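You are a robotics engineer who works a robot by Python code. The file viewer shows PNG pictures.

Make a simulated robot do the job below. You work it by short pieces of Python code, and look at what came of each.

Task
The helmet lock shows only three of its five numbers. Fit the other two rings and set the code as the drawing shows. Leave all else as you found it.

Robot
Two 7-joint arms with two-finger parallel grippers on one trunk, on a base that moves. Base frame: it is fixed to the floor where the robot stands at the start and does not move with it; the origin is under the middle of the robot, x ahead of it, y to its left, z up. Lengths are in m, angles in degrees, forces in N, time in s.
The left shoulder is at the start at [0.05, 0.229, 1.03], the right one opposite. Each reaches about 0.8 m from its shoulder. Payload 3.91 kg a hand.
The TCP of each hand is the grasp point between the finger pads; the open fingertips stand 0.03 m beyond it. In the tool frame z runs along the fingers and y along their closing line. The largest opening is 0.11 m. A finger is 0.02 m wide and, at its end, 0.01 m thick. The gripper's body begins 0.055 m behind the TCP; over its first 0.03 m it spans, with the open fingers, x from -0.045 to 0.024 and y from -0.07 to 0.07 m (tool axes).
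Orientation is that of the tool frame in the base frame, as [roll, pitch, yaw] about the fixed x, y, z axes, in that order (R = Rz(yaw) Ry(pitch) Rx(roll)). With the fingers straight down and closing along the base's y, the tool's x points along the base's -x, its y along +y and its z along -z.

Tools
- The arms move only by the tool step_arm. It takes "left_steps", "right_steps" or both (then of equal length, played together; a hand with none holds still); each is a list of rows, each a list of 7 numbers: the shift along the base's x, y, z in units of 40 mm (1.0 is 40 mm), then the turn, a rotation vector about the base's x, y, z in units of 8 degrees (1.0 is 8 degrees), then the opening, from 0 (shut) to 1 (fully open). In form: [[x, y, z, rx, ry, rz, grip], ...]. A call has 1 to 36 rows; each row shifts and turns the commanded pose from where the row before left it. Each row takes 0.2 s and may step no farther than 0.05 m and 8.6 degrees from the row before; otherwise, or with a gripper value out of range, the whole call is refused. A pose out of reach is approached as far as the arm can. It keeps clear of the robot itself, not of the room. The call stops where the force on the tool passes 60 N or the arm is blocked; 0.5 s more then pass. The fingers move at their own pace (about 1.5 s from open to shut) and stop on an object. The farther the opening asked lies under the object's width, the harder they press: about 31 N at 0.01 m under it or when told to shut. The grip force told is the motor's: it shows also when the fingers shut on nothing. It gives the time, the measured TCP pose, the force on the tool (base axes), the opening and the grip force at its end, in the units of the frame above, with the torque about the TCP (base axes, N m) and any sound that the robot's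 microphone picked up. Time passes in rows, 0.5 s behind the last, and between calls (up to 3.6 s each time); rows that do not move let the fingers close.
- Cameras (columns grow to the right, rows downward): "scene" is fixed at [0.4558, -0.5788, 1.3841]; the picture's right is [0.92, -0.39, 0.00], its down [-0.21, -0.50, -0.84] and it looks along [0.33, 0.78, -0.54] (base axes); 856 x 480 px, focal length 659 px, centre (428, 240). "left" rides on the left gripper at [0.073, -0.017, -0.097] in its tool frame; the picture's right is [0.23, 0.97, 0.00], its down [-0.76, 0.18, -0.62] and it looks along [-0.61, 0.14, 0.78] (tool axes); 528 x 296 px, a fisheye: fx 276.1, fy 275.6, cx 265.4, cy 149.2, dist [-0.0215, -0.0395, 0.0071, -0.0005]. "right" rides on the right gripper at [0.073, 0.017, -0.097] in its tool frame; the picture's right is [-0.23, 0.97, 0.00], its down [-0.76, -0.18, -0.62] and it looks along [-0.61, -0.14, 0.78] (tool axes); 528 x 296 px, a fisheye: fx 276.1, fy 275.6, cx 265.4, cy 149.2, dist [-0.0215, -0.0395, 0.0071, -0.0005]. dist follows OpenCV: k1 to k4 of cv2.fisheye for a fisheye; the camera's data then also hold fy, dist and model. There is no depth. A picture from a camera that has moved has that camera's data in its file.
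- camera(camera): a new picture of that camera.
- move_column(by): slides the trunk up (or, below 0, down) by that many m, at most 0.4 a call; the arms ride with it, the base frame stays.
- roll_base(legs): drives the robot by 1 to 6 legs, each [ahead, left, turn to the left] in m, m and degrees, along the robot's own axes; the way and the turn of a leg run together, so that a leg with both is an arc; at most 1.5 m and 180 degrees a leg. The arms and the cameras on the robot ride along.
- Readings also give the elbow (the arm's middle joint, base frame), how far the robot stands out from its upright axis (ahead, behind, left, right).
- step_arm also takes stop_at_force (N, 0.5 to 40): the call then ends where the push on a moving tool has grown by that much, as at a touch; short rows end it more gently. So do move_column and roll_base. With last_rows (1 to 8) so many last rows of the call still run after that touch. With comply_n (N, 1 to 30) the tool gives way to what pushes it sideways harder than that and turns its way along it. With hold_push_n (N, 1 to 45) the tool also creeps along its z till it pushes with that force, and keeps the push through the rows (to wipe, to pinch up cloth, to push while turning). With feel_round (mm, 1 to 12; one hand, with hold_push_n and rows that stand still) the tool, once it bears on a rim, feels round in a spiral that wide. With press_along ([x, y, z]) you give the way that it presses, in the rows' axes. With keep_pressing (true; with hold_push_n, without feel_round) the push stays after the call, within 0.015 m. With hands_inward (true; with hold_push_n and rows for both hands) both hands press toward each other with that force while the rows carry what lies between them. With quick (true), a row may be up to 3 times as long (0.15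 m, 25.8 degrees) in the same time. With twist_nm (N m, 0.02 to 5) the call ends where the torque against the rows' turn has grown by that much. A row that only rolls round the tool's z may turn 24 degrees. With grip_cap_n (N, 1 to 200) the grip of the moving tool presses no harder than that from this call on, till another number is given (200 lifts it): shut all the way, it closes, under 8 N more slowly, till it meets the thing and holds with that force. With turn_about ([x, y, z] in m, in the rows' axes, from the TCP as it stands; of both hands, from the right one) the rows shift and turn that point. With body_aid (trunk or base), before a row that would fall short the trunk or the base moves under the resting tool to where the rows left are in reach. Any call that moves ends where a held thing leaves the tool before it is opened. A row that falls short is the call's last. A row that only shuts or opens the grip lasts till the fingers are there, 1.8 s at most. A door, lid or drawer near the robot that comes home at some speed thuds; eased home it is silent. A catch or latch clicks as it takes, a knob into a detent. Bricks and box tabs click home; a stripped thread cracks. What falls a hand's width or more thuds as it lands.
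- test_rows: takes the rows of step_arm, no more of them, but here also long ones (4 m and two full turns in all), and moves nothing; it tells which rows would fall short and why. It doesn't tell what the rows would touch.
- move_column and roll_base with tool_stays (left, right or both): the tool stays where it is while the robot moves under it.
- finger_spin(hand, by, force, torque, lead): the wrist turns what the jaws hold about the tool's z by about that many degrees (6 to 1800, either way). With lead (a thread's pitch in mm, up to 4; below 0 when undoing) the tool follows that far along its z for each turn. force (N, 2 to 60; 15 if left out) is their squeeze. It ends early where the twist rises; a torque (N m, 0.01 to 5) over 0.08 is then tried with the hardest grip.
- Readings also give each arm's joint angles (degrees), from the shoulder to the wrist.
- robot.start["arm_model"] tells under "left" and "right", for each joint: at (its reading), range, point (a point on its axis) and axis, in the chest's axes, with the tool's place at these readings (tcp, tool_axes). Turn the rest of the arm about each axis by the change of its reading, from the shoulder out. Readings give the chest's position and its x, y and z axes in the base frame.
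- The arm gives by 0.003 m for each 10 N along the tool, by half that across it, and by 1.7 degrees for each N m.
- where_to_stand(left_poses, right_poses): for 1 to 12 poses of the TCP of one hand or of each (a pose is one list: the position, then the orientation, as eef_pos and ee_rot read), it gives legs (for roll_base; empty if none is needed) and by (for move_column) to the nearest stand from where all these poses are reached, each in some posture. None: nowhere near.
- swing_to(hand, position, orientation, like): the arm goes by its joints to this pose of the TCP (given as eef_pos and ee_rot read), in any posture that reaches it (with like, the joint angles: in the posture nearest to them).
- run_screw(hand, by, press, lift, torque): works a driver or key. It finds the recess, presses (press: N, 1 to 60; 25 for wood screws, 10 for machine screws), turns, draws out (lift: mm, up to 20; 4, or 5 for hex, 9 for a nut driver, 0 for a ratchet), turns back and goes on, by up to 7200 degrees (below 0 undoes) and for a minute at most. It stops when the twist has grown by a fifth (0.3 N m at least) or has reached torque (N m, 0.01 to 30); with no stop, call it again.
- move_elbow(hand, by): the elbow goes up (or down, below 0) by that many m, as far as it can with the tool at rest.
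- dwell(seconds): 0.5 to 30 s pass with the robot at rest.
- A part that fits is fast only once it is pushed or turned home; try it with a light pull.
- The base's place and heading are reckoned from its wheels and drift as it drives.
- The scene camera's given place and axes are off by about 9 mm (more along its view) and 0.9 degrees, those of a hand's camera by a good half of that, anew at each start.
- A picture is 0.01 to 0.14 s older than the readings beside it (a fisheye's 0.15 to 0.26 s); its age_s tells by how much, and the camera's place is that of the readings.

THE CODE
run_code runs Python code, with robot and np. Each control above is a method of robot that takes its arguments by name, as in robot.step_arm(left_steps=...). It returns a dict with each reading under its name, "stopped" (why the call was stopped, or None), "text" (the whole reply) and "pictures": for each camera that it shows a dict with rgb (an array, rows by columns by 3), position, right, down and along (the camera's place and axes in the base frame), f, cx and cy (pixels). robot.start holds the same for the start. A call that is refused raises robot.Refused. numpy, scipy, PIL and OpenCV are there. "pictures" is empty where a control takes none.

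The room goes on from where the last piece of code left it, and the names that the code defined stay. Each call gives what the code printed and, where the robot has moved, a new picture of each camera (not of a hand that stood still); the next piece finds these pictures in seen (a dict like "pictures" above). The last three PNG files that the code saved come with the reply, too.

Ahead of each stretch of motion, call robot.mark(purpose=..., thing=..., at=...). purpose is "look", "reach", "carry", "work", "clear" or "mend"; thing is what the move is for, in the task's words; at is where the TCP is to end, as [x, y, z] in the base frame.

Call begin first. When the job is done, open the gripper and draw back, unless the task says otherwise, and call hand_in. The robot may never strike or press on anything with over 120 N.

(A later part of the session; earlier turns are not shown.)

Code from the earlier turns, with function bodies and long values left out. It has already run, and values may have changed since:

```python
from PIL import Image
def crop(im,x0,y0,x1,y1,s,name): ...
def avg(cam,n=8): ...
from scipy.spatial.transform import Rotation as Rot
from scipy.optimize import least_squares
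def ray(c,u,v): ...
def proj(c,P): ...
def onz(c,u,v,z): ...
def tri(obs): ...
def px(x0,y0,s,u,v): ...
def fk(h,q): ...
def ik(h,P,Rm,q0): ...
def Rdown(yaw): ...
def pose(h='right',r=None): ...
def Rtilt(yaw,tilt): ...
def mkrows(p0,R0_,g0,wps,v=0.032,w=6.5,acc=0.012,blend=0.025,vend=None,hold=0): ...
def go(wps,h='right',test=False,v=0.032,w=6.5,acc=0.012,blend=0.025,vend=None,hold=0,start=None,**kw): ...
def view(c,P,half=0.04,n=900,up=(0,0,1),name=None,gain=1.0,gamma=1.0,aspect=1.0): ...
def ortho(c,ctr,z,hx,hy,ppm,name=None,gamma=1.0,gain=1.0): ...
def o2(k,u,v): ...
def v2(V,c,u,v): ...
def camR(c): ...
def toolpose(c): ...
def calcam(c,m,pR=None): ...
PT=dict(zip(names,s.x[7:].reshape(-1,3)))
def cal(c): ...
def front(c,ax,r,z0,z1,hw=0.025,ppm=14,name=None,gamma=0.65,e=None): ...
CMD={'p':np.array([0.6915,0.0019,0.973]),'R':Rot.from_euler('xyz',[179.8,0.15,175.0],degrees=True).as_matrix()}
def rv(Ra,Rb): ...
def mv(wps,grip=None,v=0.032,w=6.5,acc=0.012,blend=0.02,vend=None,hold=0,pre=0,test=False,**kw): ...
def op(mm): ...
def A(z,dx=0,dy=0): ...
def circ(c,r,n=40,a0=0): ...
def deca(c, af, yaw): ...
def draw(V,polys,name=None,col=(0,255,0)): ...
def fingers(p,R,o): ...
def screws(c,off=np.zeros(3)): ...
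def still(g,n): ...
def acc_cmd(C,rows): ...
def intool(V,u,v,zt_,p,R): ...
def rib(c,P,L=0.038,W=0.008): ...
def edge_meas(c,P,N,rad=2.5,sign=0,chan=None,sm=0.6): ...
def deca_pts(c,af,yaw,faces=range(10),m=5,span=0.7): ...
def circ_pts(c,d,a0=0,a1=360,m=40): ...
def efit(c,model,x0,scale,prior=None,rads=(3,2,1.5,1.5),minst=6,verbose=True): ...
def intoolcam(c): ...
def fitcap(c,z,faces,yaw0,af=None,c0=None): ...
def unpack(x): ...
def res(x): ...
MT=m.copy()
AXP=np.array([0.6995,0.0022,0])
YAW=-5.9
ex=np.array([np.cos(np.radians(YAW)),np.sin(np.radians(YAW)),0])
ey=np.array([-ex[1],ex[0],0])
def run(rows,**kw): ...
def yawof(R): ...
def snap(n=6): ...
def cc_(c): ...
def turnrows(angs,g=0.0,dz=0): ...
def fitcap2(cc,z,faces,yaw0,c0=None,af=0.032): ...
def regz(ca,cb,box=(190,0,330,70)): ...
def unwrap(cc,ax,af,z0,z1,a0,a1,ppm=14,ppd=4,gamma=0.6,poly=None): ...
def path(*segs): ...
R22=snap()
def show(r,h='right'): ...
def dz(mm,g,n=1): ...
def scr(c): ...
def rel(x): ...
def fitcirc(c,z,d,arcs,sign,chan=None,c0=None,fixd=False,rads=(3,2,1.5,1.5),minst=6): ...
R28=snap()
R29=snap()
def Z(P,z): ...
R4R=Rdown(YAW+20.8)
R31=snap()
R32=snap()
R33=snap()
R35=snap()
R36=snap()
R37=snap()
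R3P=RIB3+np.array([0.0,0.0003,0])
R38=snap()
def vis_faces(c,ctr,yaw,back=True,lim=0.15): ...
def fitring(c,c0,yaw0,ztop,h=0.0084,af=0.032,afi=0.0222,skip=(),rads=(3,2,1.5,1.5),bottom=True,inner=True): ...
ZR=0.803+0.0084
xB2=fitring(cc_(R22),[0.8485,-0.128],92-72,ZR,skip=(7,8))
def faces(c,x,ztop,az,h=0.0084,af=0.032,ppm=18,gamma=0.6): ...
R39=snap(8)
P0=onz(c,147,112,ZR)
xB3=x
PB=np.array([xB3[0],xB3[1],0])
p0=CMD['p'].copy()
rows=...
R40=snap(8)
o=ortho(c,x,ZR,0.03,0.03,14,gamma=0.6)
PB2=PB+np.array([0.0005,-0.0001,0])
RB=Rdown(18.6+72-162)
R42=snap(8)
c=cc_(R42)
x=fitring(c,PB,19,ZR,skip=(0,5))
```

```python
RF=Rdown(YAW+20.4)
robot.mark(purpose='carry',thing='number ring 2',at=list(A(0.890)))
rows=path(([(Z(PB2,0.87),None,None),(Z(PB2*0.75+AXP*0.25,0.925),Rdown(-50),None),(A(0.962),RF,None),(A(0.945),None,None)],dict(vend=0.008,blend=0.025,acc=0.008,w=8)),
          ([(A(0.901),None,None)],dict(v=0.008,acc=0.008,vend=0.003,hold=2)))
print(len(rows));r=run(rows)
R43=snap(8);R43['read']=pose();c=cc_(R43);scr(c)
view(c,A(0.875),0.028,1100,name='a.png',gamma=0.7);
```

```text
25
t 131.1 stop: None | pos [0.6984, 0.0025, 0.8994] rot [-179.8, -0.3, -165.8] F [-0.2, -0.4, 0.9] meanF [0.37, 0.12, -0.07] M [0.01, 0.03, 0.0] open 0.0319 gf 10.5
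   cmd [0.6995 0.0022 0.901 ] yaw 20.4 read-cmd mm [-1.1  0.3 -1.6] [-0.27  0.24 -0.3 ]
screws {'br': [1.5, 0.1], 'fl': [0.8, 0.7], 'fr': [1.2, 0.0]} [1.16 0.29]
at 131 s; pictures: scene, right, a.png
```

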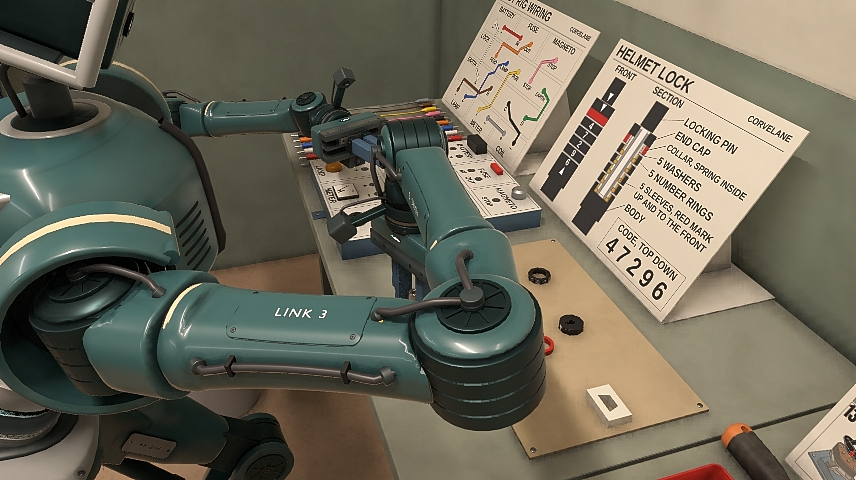

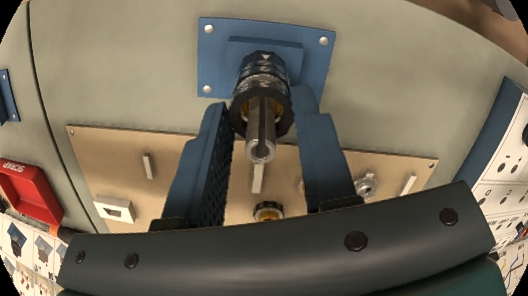

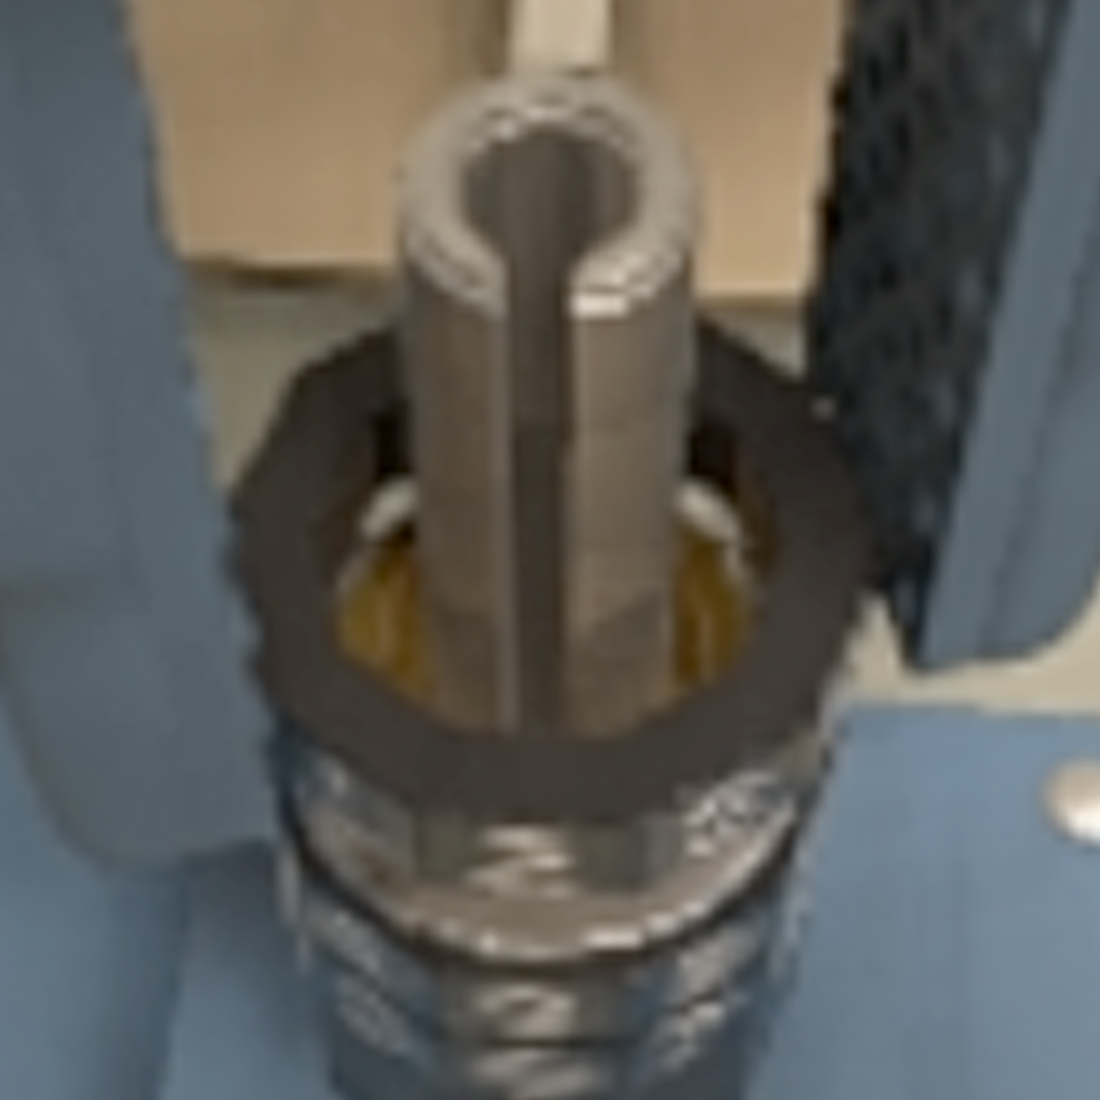

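```python
def cr(c):  # camera with commanded position, read rotation
    R=c['read'][1] if 'read' in c else c['cmd'][1]
    Rc=toolpose(c)[1];R=Rot.from_matrix([R,Rc]).mean().as_matrix() if 'read' in c else Rc
    return calcam(c,MT,(c['cmd'][0],R)),R
def bore(c,c0=None,z=0.902):
    c0=AXP if c0 is None else c0
    d=c['position']-AXP;az=np.degrees(np.arctan2(d[1],d[0]));fr=YAW+182.3
    arcs=[(fr+42,fr+318)]
    def model(x): return [(*circ_pts([x[0],x[1],z],x[2],a0,a1,36),1,None) for a0,a1 in arcs]
    return efit(c,model,[c0[0],c0[1],0.0078],[1e-3]*3,prior=[.01,.01,.002],rads=(3,2,1.5,1.5),verbose=False)
def snap(n=8):
    c=avg('right',n);c['cmd']=(CMD['p'].copy(),CMD['R'].copy());c['read']=pose();return c
ims=[]
for nme,c in (('R31',R31),('R32',R32),('R35',R35),('R36',R36),('R43',R43)):
    cc,R=cr(c);b=bore(cc);sc=screws(cc);d=np.median([(v-PT[k])[:2]*1000 for k,v in sc.items()],0)
    print(nme,'bore',rel(b).round(2),round(b[2]*1000,2),'screws',d.round(2),rv(R,c['cmd'][1]).round(2))
    ims.append(draw(ortho(cc,AXP,0.902,0.009,0.009,17,gamma=0.7),[circ([b[0],b[1],0.902],b[2]/2),circ([b[0],b[1],0.902],0.0067)]))
Image.fromarray(np.hstack(ims)).save('a.png')
cc,R=cr(R43);zt_=0.901-0.0258
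def mring(x): return [(*deca_pts([x[0],x[1],x[3]],0.032,x[2],[1,2,8,9],m=6,span=0.6),1,None),(*deca_pts([x[0],x[1],x[3]],0.0222,x[2],[4,5,6],m=6),-1,None)]
x=efit(cc,mring,[AXP[0],AXP[1],YAW+2.4,zt_],[1e-3,1e-3,1,1e-3],prior=[.01,.01,10,1e-6],minst=3);print(rel(x),x[2]-YAW,x[3])
draw(ortho(cc,AXP,zt_,0.021,0.021,22,gamma=0.55),[deca([x[0],x[1],zt_],0.032,x[2]),deca([x[0],x[1],zt_],0.0222,x[2])],'b.png')
cc,R=cr(R37);o=ortho(cc,AXP,0.8646,0.021,0.021,22,gamma=0.8);draw(o,[deca(A(0.8646,0.0006,0.0007),0.0212,YAW+2.4),circ(A(0.8646,0.0006,0.0007),0.0088)],'c.png');
```

```text
R31 bore [-0.82  0.27] 7.72 screws [-0.51  0.15] [-0.11  0.37  0.08]
R32 bore [-0.3   0.23] 7.77 screws [-0.28  0.02] [-0.11  0.38  0.08]
R35 bore [0.05 0.4 ] 7.65 screws [0.14 0.12] [-0.13  0.1  -0.05]
R36 bore [-0.23  0.62] 7.67 screws [-0.02  0.54] [-0.12  0.09 -0.05]
R43 bore [0.89 0.09] 7.71 screws [ 0.66 -0.48] [-0.32  0.25 -0.23]
  used 24 / 42 med|r| 0.23
[0.4345 0.1378] 3.3297189157949414 0.8752000075569729
at 131 s; pictures: a.png, b.png, c.png
```

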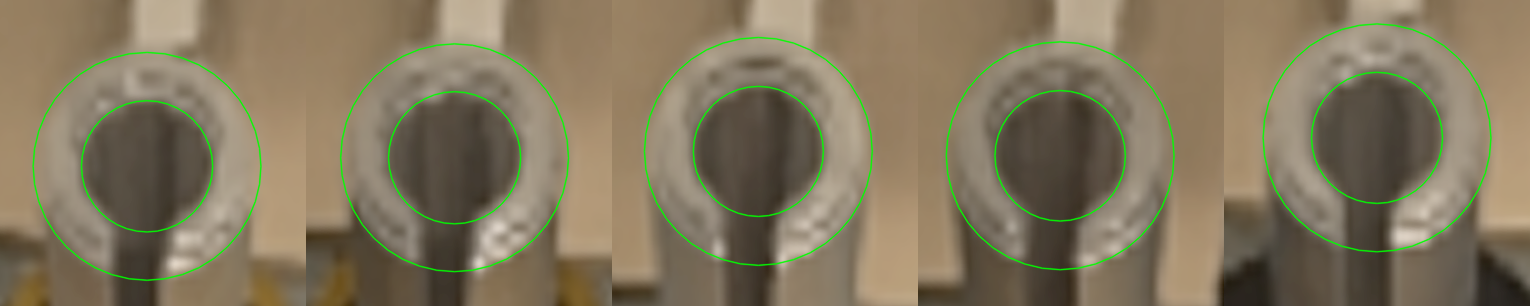

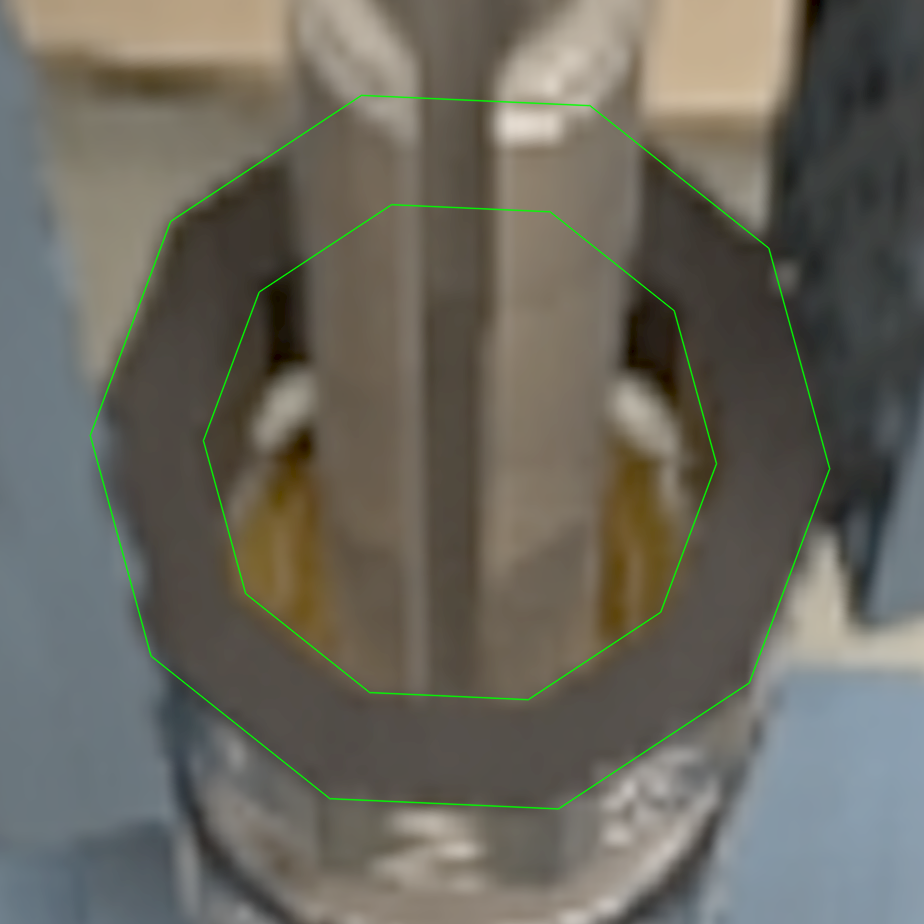

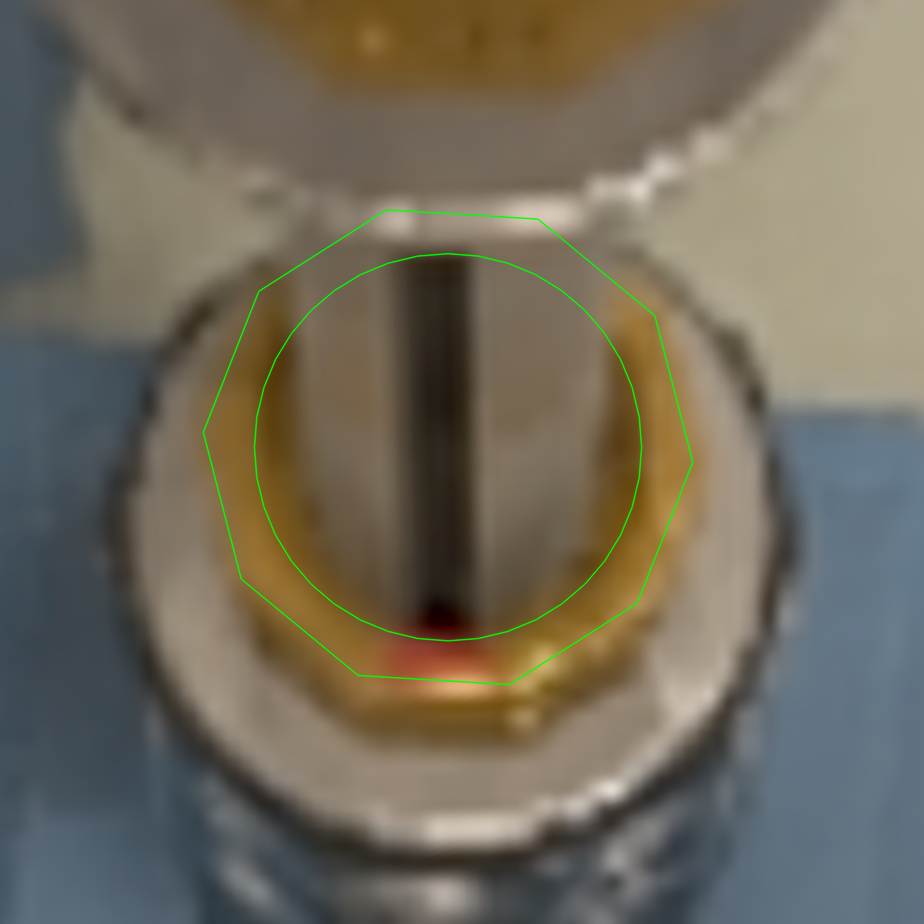

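```python
T=A(0,0.0004,-0.00015)
rows=path(([(Z(T,0.900),None,None)],dict(v=0.002,acc=0.002)),dz(-10.5,0.0,10)+still(0.0,3))
r=run(rows,stop_at_force=4)
R44=snap();L44=avg('left',6);cc,R=cr(R44);b=bore(cc);print(rel(b));scr(cc)
view(cc,A(0.868),0.028,1100,name='a.png',gamma=0.7);crop(L44['rgb'],300,60,380,160,9,'b.png')
```

```text
t 134.1 stop: stopped in row 12 (right hand): the force on the tool changed by as much as was asked; the commanded pose now lies on the row's line, as far along as the tool got | pos [0.6984, 0.0021, 0.8893] rot [-179.8, -0.3, -165.8] F [0.5, -0.4, 1.4] meanF None M [0.01, 0.0, 0.01] open 0.0319 gf 10.6
    stopped in row 12 (right hand): the force on the tool changed by as much as was asked; the commanded pose now lies on the row's line, as far along as the tool got
   cmd [0.6999 0.002  0.8895] yaw 20.4 read-cmd mm [-1.5  0.1 -0.2] [-0.27  0.24 -0.3 ]
[-0.0701 -0.2198]
screws {'br': [0.3, -0.6], 'fl': [-0.0, -0.1], 'fr': [0.0, -0.5]} [ 0.1  -0.39]
at 134 s; pictures: scene, right, a.png, b.png
```

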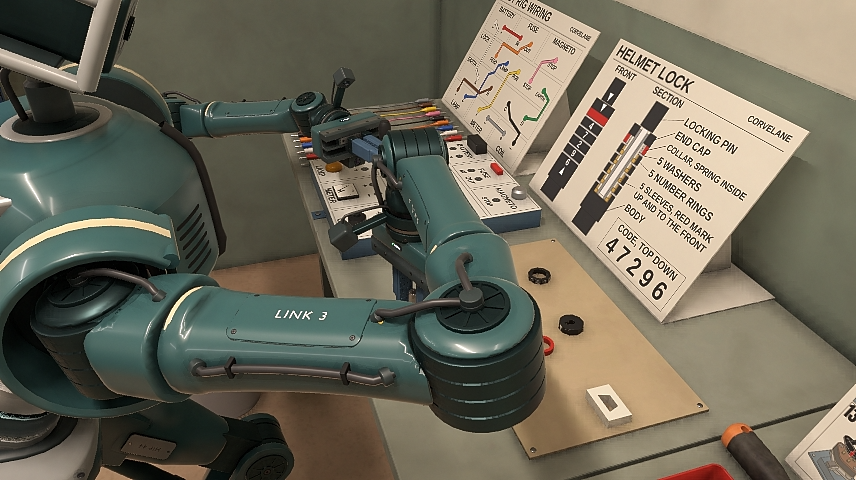

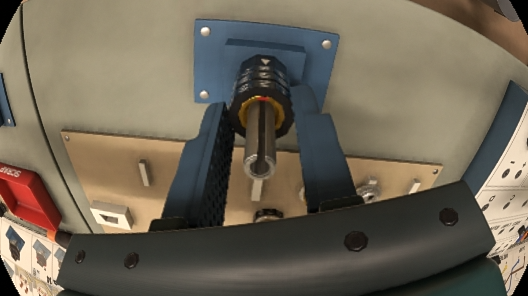

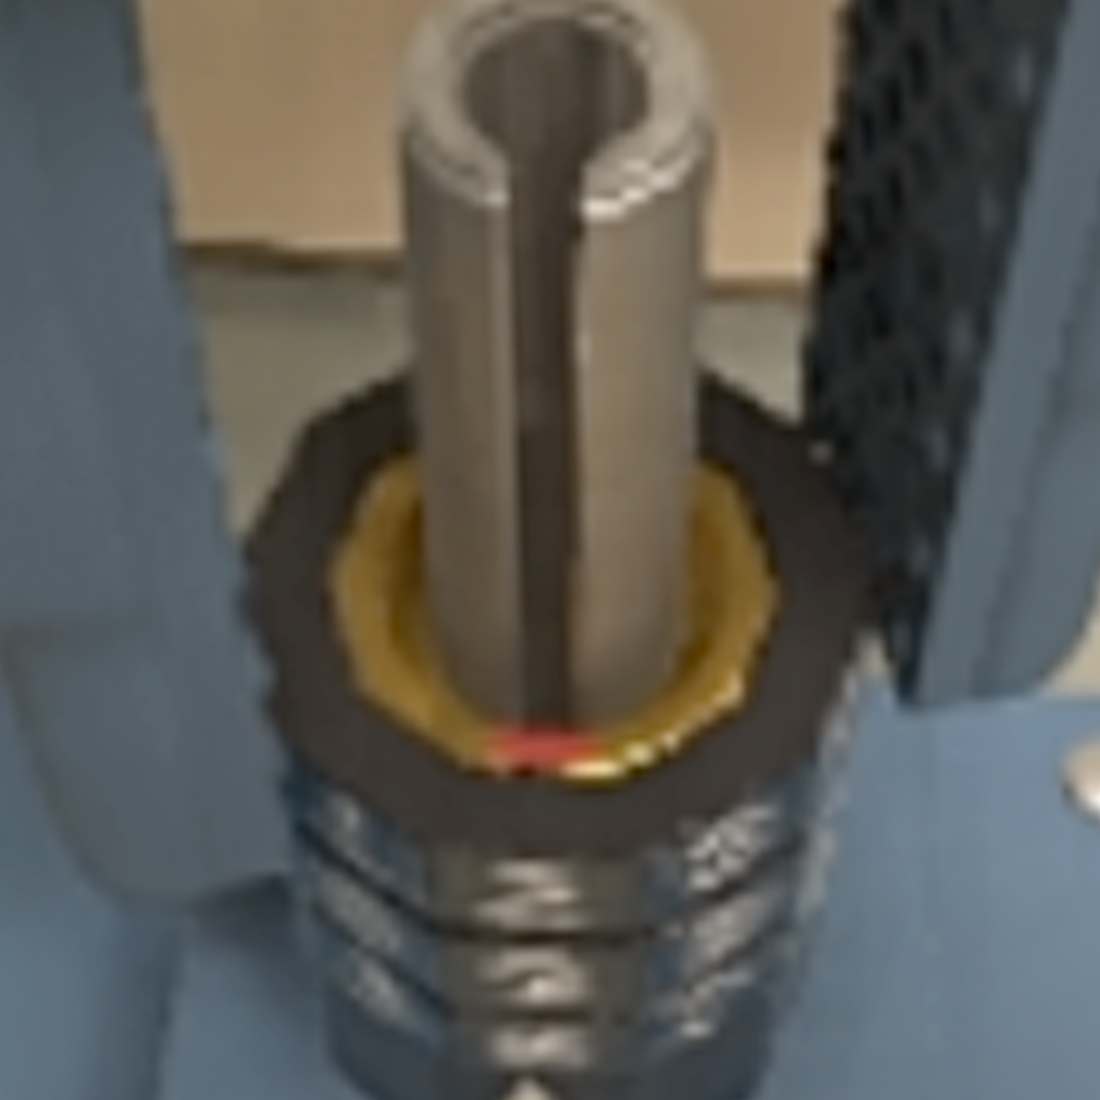

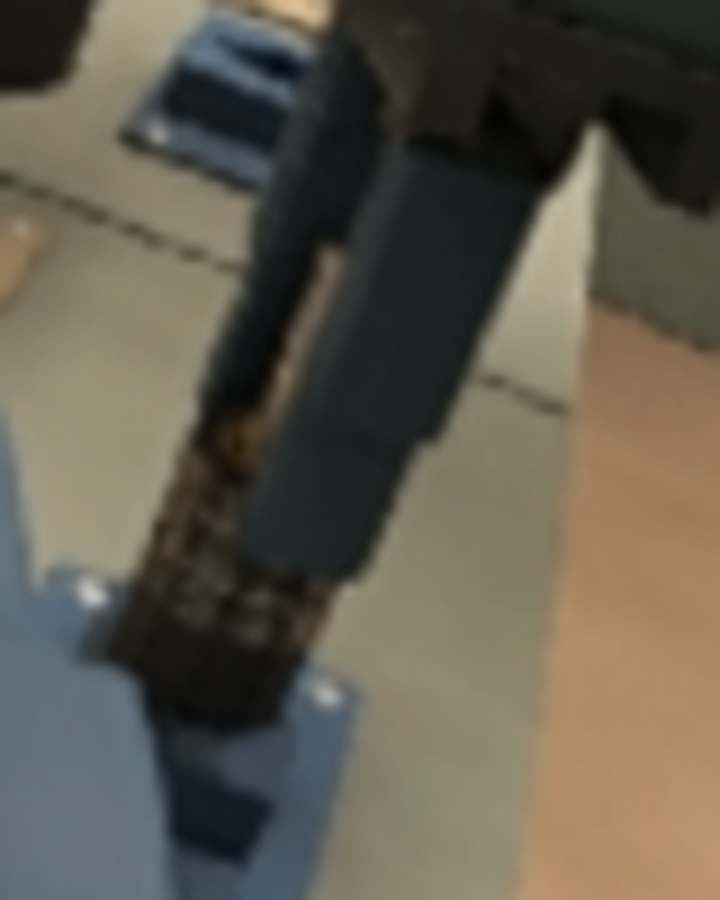

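```python
CMD['p'][2]=0.8898
robot.mark(purpose='reach',thing='middle washer with sleeve',at=list(Z(R3P,0.8403)))
rows=path(dz(0.5,op(41))+still(op(41),2),
          ([(Z(CMD['p'],0.925),None,None)],dict(v=0.014,acc=0.006,vend=0.03)),
          ([(Z(CMD['p'],0.955),None,None),(Z(AXP+0.6*(R3P-AXP),0.945),R4R,op(37)),(Z(R3P,0.885),None,None),(Z(R3P,0.86),None,None)],dict(vend=0.01,blend=0.025,acc=0.016)),
          ([(Z(R3P,0.8403),None,None)],dict(v=0.006,acc=0.01,vend=0.002,hold=2)))
print(len(rows));r=run(rows)
R45=snap()
ims=[ortho(cr(c)[0],R3P,0.812,0.028,0.028,13,gamma=0.9)['rgb'] for c in (R38,R45)];Image.fromarray(np.hstack(ims)).save('a.png')
```

```text
23
t 139.1 stop: None | pos [0.8124, 0.0514, 0.8387] rot [-179.8, 0.0, -165.3] F [0.9, -0.7, 0.0] meanF [-0.08, 0.37, 0.34] M [-0.01, 0.01, -0.01] open 0.0376 gf 0.0
   cmd [0.813  0.0515 0.8403] yaw 20.8 read-cmd mm [-0.6 -0.1 -1.6] [-0.19 -0.05 -0.2 ]
at 139 s; pictures: scene, right, left, a.png
```

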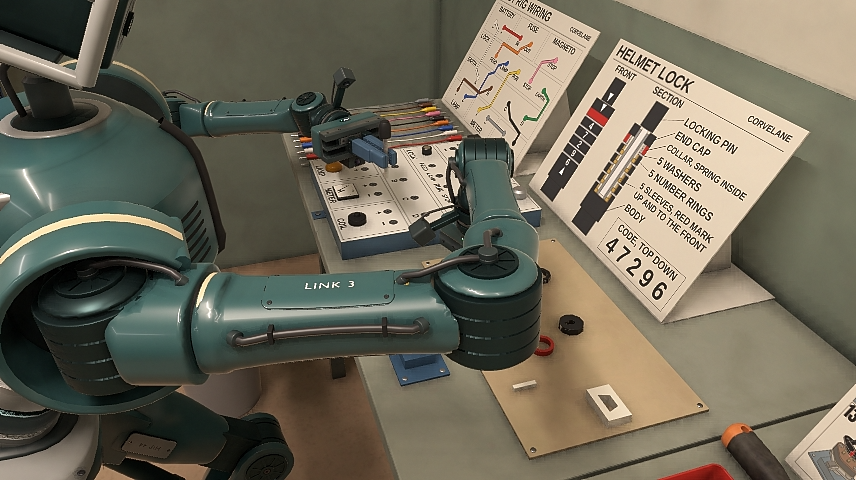

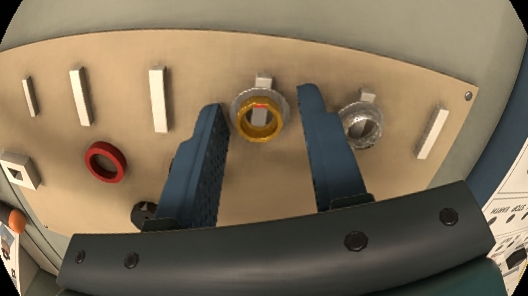

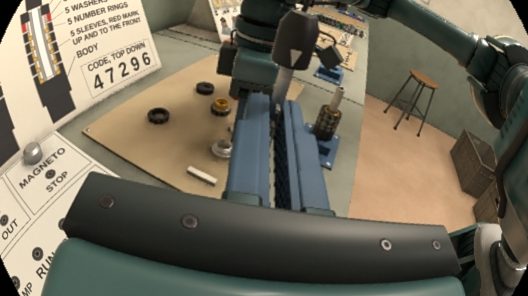

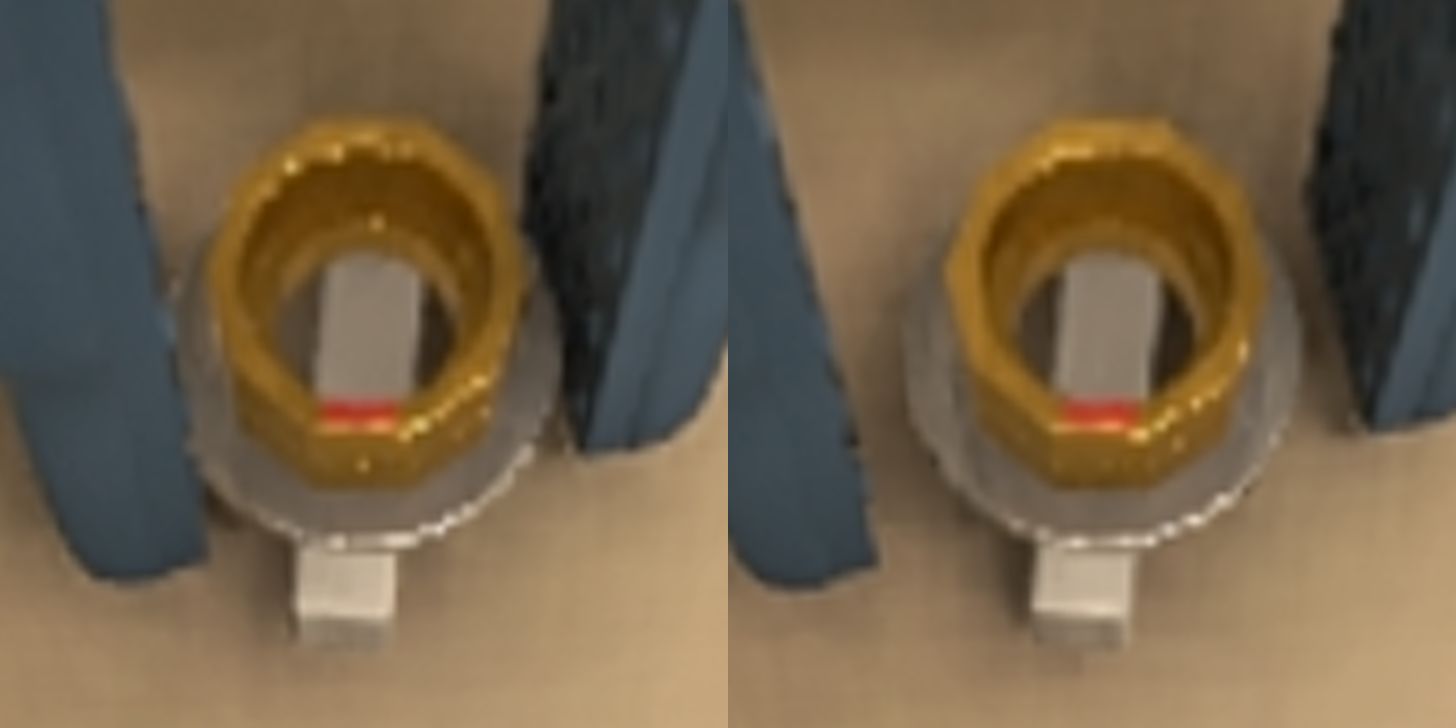

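```python
r=run([[0.0002/0.04,-0.0006/0.04,0,0,0,0,op(36)]]+still(op(36),1)+still(0.0,4),grip_cap_n=10)
R46=snap()
robot.mark(purpose='carry',thing='middle washer with sleeve',at=list(A(0.898)))
p0=CMD['p'].copy()
rows=path(([(Z(p0,0.88),None,None),(Z(AXP+0.75*(R3P-AXP),0.935),None,None),(A(0.958),None,None),(A(0.944),None,None)],dict(v=0.022,acc=0.005,vend=0.005,blend=0.025)),
          ([(A(0.9365),None,None)],dict(v=0.004,acc=0.005,vend=0.002,hold=2)))
print(len(rows));r=run(rows)
R47=snap();cc,R=cr(R47);scr(cc)
ims=[view(cr(c)[0],A(0.902),0.028,800,gamma=0.8)['rgb'] for c in (R37,R47)];Image.fromarray(np.hstack(ims)).save('a.png')
```

```text
t 141.1 stop: None | pos [0.8133, 0.0507, 0.8391] rot [-179.8, 0.0, -165.3] F [0.1, -0.5, -0.2] meanF [-0.17, 0.05, -0.01] M [0.01, -0.04, -0.01] open 0.0287 gf 7.9
   cmd [0.8132 0.0509 0.8403] yaw 20.8 read-cmd mm [ 0.1 -0.2 -1.2] [-0.19 -0.05 -0.2 ]
19
t 144.9 stop: None | pos [0.6989, 0.0027, 0.9355] rot [-179.8, 0.0, -165.3] F [-0.2, -0.5, -0.4] meanF [0.12, 0.21, -0.52] M [0.01, 0.01, 0.0] open 0.0287 gf 7.7
   cmd [0.6995 0.0022 0.9365] yaw 20.8 read-cmd mm [-0.6  0.5 -1. ] [-0.19 -0.05 -0.2 ]
screws {'bl': [0.2, -0.5], 'br': [0.2, -0.8], 'fl': [0.1, -0.4], 'fr': [0.1, -0.7]} [ 0.14 -0.63]
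at 145 s; pictures: scene, right, a.png
```

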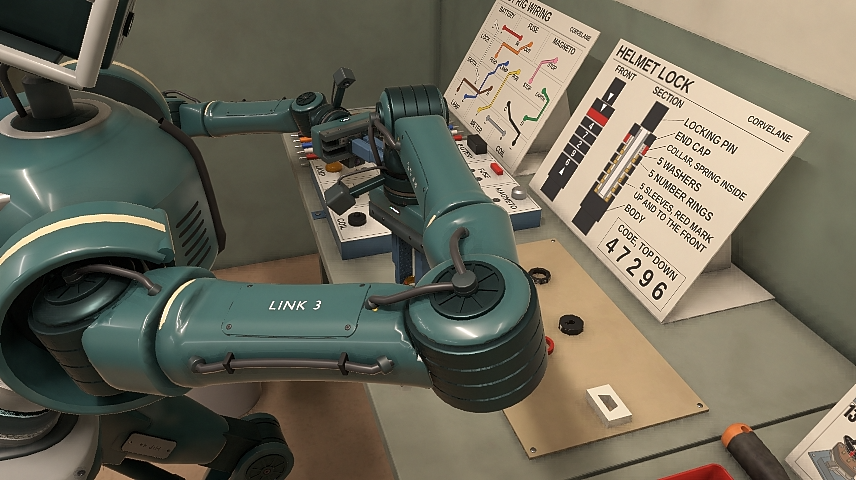

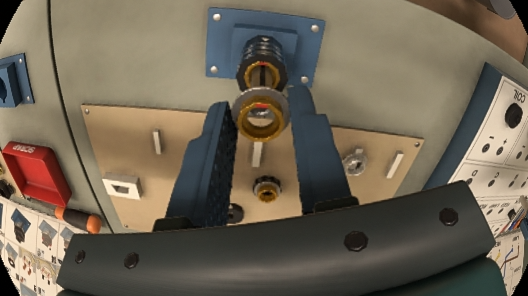

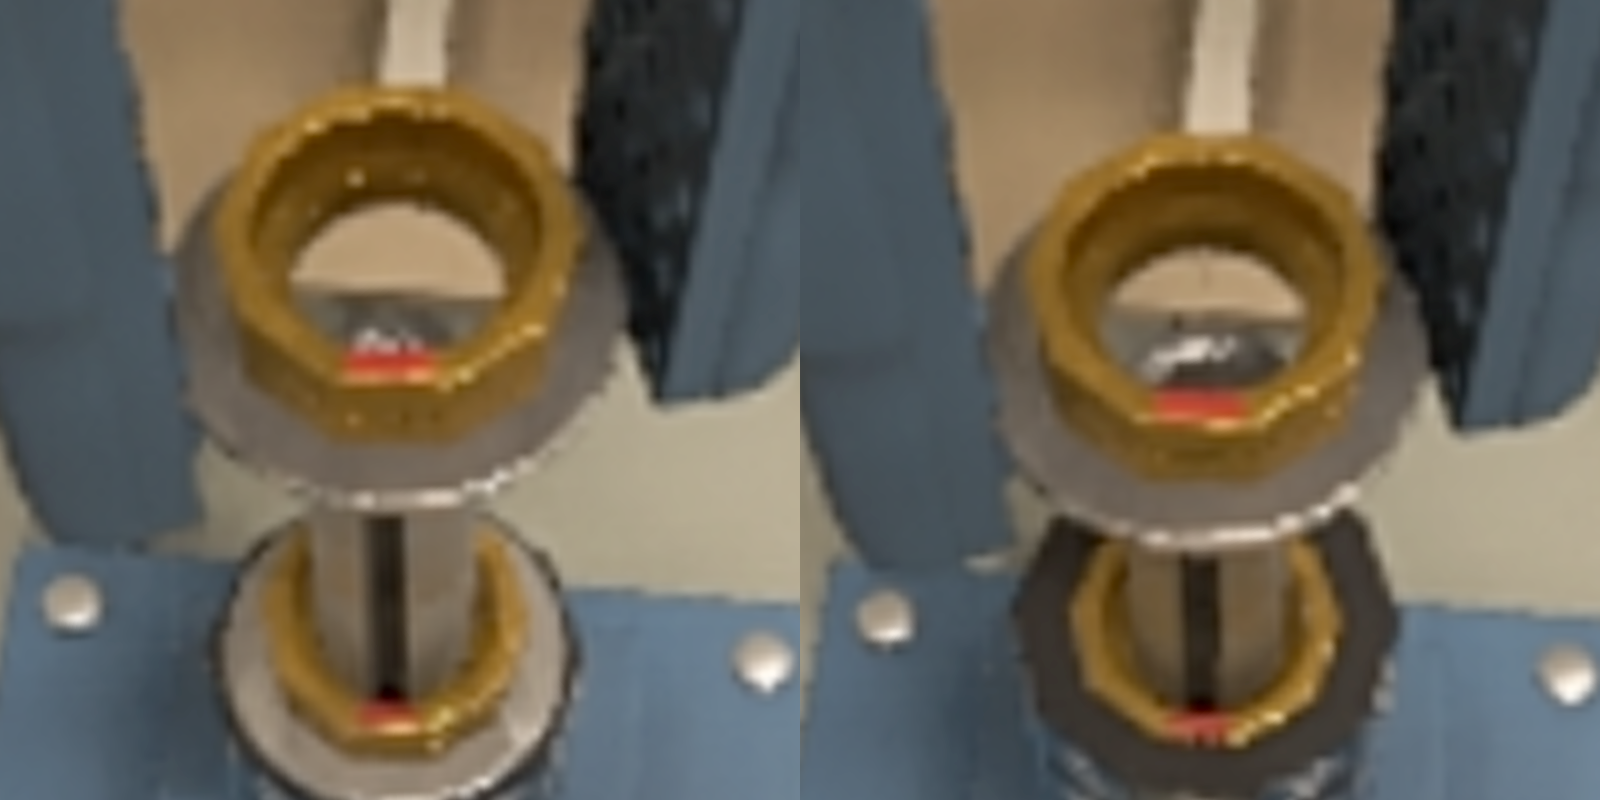

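```python
YEL=[1,0,-2]
def fitsleeve(c,c0,ztop,yaw0,af=0.0212,top=(8,9,0,1,2),bot=(4,5,6),inner=None,zsd=1e-6,afsd=1e-6,h=0.0084,ctop=0.0):
    def model(x):
        M=[(*deca_pts([x[0],x[1],x[3]-0.0005],x[4],x[2],top,m=4,span=0.6),-1,YEL)]
        if bot: M.append((*deca_pts([x[0],x[1],x[3]-h],x[4],x[2],bot,m=4,span=0.6),-1,YEL))
        if inner: M.append((*circ_pts([x[0],x[1],x[3]],0.0176,*inner,14),1,None))
        return M
    return efit(c,model,[c0[0],c0[1],yaw0,ztop,af],[1e-3,1e-3,1,1e-3,1e-3],prior=[.01,.01,10,zsd,afsd],verbose=False)
def prs(n,x): print(n,rel(x).round(2),'yaw',round(x[2]-YAW,1),'z',round(x[3]*1000,2),'af',round(x[4]*1000,2))
def drs(c,x,hw=0.018,ppm=14): return draw(ortho(c,x,x[3],hw,hw,ppm,gamma=0.8),[deca([x[0],x[1],x[3]],x[4],x[2]),circ([x[0],x[1],x[3]],0.0088)])
ims=[]
c=cr(R36)[0];x=fitsleeve(c,AXP,0.8742,YAW+2.4,top=(1,2,8,9),afsd=.002);prs('R36 sl4',x);AFS=x[4]
for n,cx,zt_ in (('R37',R37,0.8742+0.049),('R47',R47,0.8742+0.9365-0.8915-0.0014)):
    c=cr(cx)[0]
    x=fitsleeve(c,AXP,zt_,YAW+2.4,afsd=.002);prs(n+' sl4',x);ims.append(drs(c,x))
    x=fitsleeve(c,AXP,zt_,YAW+2.4,af=0.0214,zsd=.003);prs(n+' sl4 z free',x)
    # tube sides just under the washer, and sleeve 3's rim
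    def m3(x): return [(*circ_pts([x[0],x[1],0.8646],0.0176,YAW+2.4+70,YAW+2.4+160,12),1,None),(*circ_pts([x[0],x[1],0.8646],0.0176,YAW+2.4+200,YAW+2.4+290,12),1,None)]
    x3=fitsleeve(c,AXP,0.8646,YAW+2.4,af=0.0214,top=(2,3,7,8),bot=(4,6) if n=='R37' else None);prs(n+' sl3',x3);ims.append(drs(c,x3));scr(c)
Image.fromarray(np.vstack([np.hstack(ims[:2]),np.hstack(ims[2:])])).save('a.png')
```

```text
R36 sl4 [0.52 0.44] yaw 2.9 z 874.2 af 21.9
R37 sl4 [0.52 0.23] yaw 2.7 z 923.2 af 21.93
R37 sl4 z free [-0.96  0.08] yaw 2.9 z 925.47 af 21.4
R37 sl3 [0.56 0.47] yaw 2.9 z 864.6 af 21.4
screws {'bl': [0.9, 0.8], 'br': [0.8, 0.2], 'fl': [0.4, 0.9], 'fr': [0.5, 0.2]} [0.68 0.54]
R47 sl4 [ 0.51 -0.18] yaw 4.1 z 917.8 af 22.01
R47 sl4 z free [-1.18 -0.34] yaw 4.1 z 920.41 af 21.4
R47 sl3 [ 1.42 -0.71] yaw 1.3 z 864.6 af 21.4
screws {'bl': [0.2, -0.5], 'br': [0.2, -0.8], 'fl': [0.1, -0.4], 'fr': [0.1, -0.7]} [ 0.14 -0.63]
at 145 s; pictures: a.png
```

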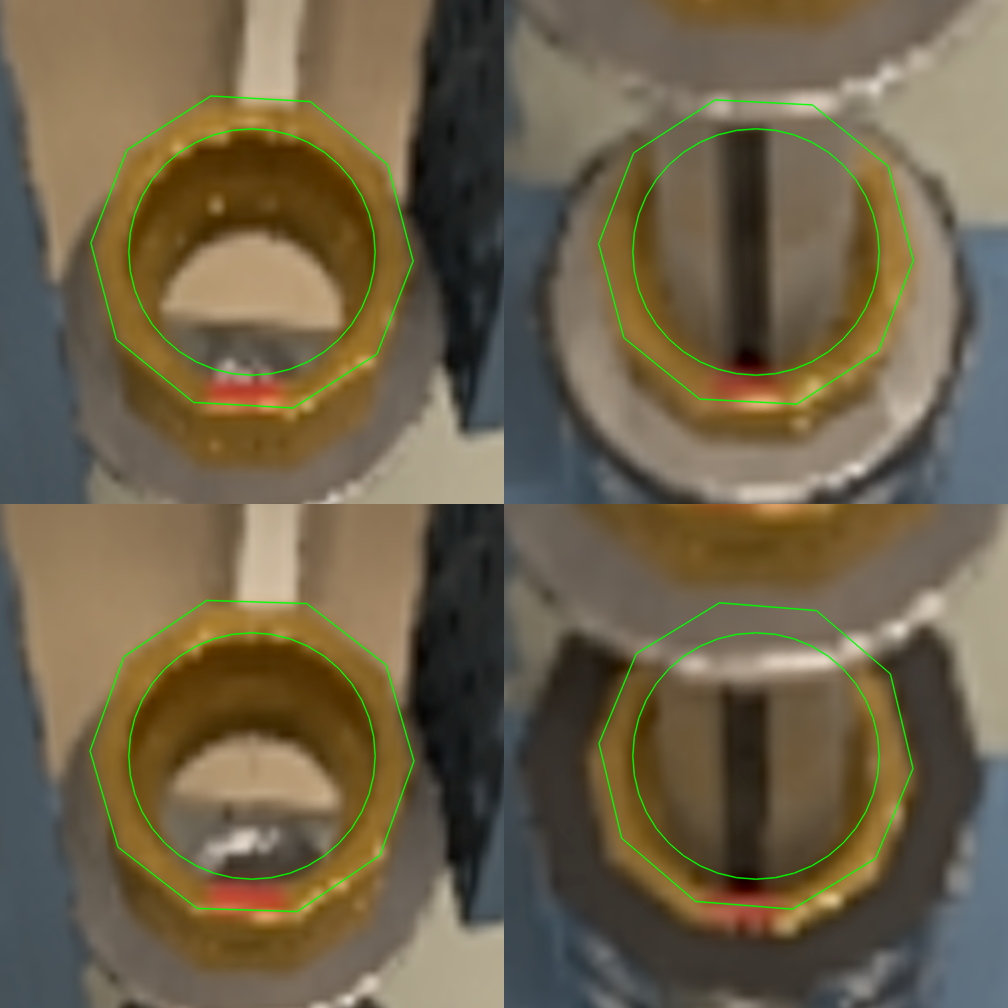

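```python
def solve_hand(cx,use_bore=False,verbose=True):
    cc,R=cr(cx);sc=screws(cc);d={k:(v-PT[k])[:2] for k,v in sc.items()};med=np.median(list(d.values()),0)
    pts=[(Z(PT[k],0.8036),proj(cc,v),0.12) for k,v in sc.items() if np.linalg.norm(d[k]-med)<0.001]
    if use_bore: b=bore(cc);pts.append((BORE,proj(cc,[b[0],b[1],0.902]),0.2))
    def f(x):
        c=calcam(cx,MT,(cx['cmd'][0]+x[:3],Rot.from_rotvec(x[3:]).as_matrix()@R))
        return np.r_[np.concatenate([(proj(c,P)-uv)/s for P,uv,s in pts]),x[:3]/0.0015,x[3:]/np.radians(0.1)]
    x=least_squares(f,np.zeros(6),x_scale=1e-3).x
    if verbose: print('  hand-cmd mm',(x[:3]*1000).round(2),'rot',np.degrees(x[3:]).round(2),len(pts))
    pR=(cx['cmd'][0]+x[:3],Rot.from_rotvec(x[3:]).as_matrix()@R)
    return calcam(cx,MT,pR),pR
for n,cx in (('R28',R28),('R29',R29),('R31',R31),('R32',R32),('R33',R33),('R35',R35),('R36',R36),('R37',R37),('R43',R43),('R44',R44),('R47',R47)):
    print(n,end='');c,pR=solve_hand(cx)
    if n in('R28','R31','R32','R35','R36','R43','R44'): print('      bore',rel(bore(c)).round(2))
    if n in('R36','R37','R47'):
        zt_={'R36':0.8742,'R37':0.8742+0.049,'R47':0.8742+0.045-0.0014}[n]+(pR[0]-cx['cmd'][0])[2]
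        x=fitsleeve(c,AXP,zt_,YAW+2.4,top=(1,2,8,9) if n=='R36' else (8,9,0,1,2),afsd=.002);prs('      sl4',x)
ims=[]
for cx in (R37,R47):
    c,pR=solve_hand(cx,verbose=False)
    ims.append(draw(ortho(c,AXP,0.902,0.014,0.014,26,gamma=0.8),[circ(A(0.902),0.0067),circ(A(0.902),0.0039)]))
Image.fromarray(np.hstack(ims)).save('a.png')
```

```text
R28  hand-cmd mm [ 0.49 -0.08 -0.76] rot [ 0.05 -0.02  0.  ] 4
      bore [-0.61  0.15]
R29  hand-cmd mm [ 0.41 -0.24 -0.94] rot [ 0.07 -0.05 -0.11] 4
R31  hand-cmd mm [ 0.72 -0.31 -0.65] rot [ 0.01 -0.   -0.03] 3
      bore [-0.61 -0.02]
R32  hand-cmd mm [ 0.62 -0.3  -1.22] rot [ 0.02  0.02 -0.03] 3
      bore [-0.66 -0.11]
R33  hand-cmd mm [-0.09 -0.41 -0.88] rot [ 0.02 -0.01 -0.02] 4
R35  hand-cmd mm [ 0.23 -0.28 -1.08] rot [-0.01  0.    0.06] 3
      bore [-0.67  0.04]
R36  hand-cmd mm [ 0.24 -0.43 -0.84] rot [-0.02 -0.01  0.09] 3
      bore [-0.71  0.14]
      sl4 [0.81 0.03] yaw 3.0 z 873.36 af 21.9
R37  hand-cmd mm [-0.1  -0.53 -1.82] rot [-0.   -0.   -0.03] 4
      sl4 [ 0.48 -0.31] yaw 2.6 z 921.38 af 21.93
R43  hand-cmd mm [-0.16  0.08 -1.57] rot [ 0.03 -0.   -0.07] 3
      bore [-0.56  0.05]
R44  hand-cmd mm [ 0.25  0.28 -0.94] rot [ 0.02  0.   -0.02] 3
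      bore [-0.73  0.01]
R47  hand-cmd mm [ 0.03  0.59 -0.64] rot [ 0.01 -0.02 -0.01] 4
      sl4 [0.49 0.41] yaw 3.8 z 917.16 af 22.02
at 145 s; pictures: a.png
```

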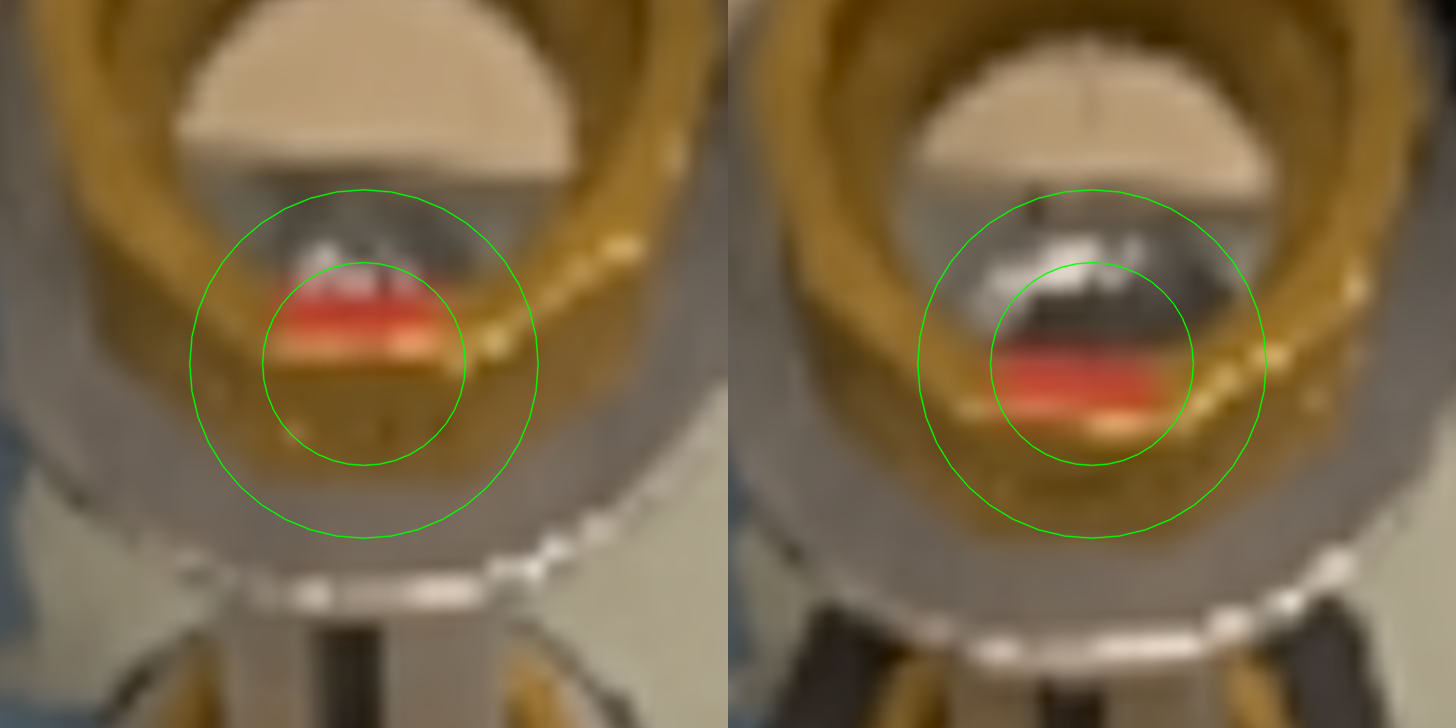

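```python
T=CMD['p']+0.0001*ex-0.00045*ey
rows=path(([(Z(T,0.935),Rdown(YAW+19.8),None)],dict(v=0.002,acc=0.002)),dz(-10,0.0,10),([(Z(T,0.902),None,None)],dict(v=0.004,acc=0.002,vend=0.002)),dz(-3.8,0.0,3)+still(0.0,3))
print(len(rows));r=run(rows,stop_at_force=3)
R48=snap();L48=avg('left',6);c,pR=solve_hand(R48)
view(c,A(0.878),0.03,1100,name='a.png',gamma=0.8);crop(L48['rgb'],300,60,380,160,9,'b.png')
```

```text
26
t 150.3 stop: None | pos [0.6982, 0.0024, 0.8969] rot [-179.7, -0.1, -166.3] F [-0.6, 0.9, 0.2] meanF [0.3, 0.11, -0.12] M [-0.01, -0.02, -0.02] open 0.0287 gf 7.7
   cmd [0.6996 0.0017 0.8982] yaw 19.8 read-cmd mm [-1.4  0.7 -1.3] [-0.32  0.03 -0.2 ]
  hand-cmd mm [ 0.29  1.03 -1.54] rot [0.02 0.02 0.03] 3
at 150 s; pictures: scene, right, a.png, b.png
```

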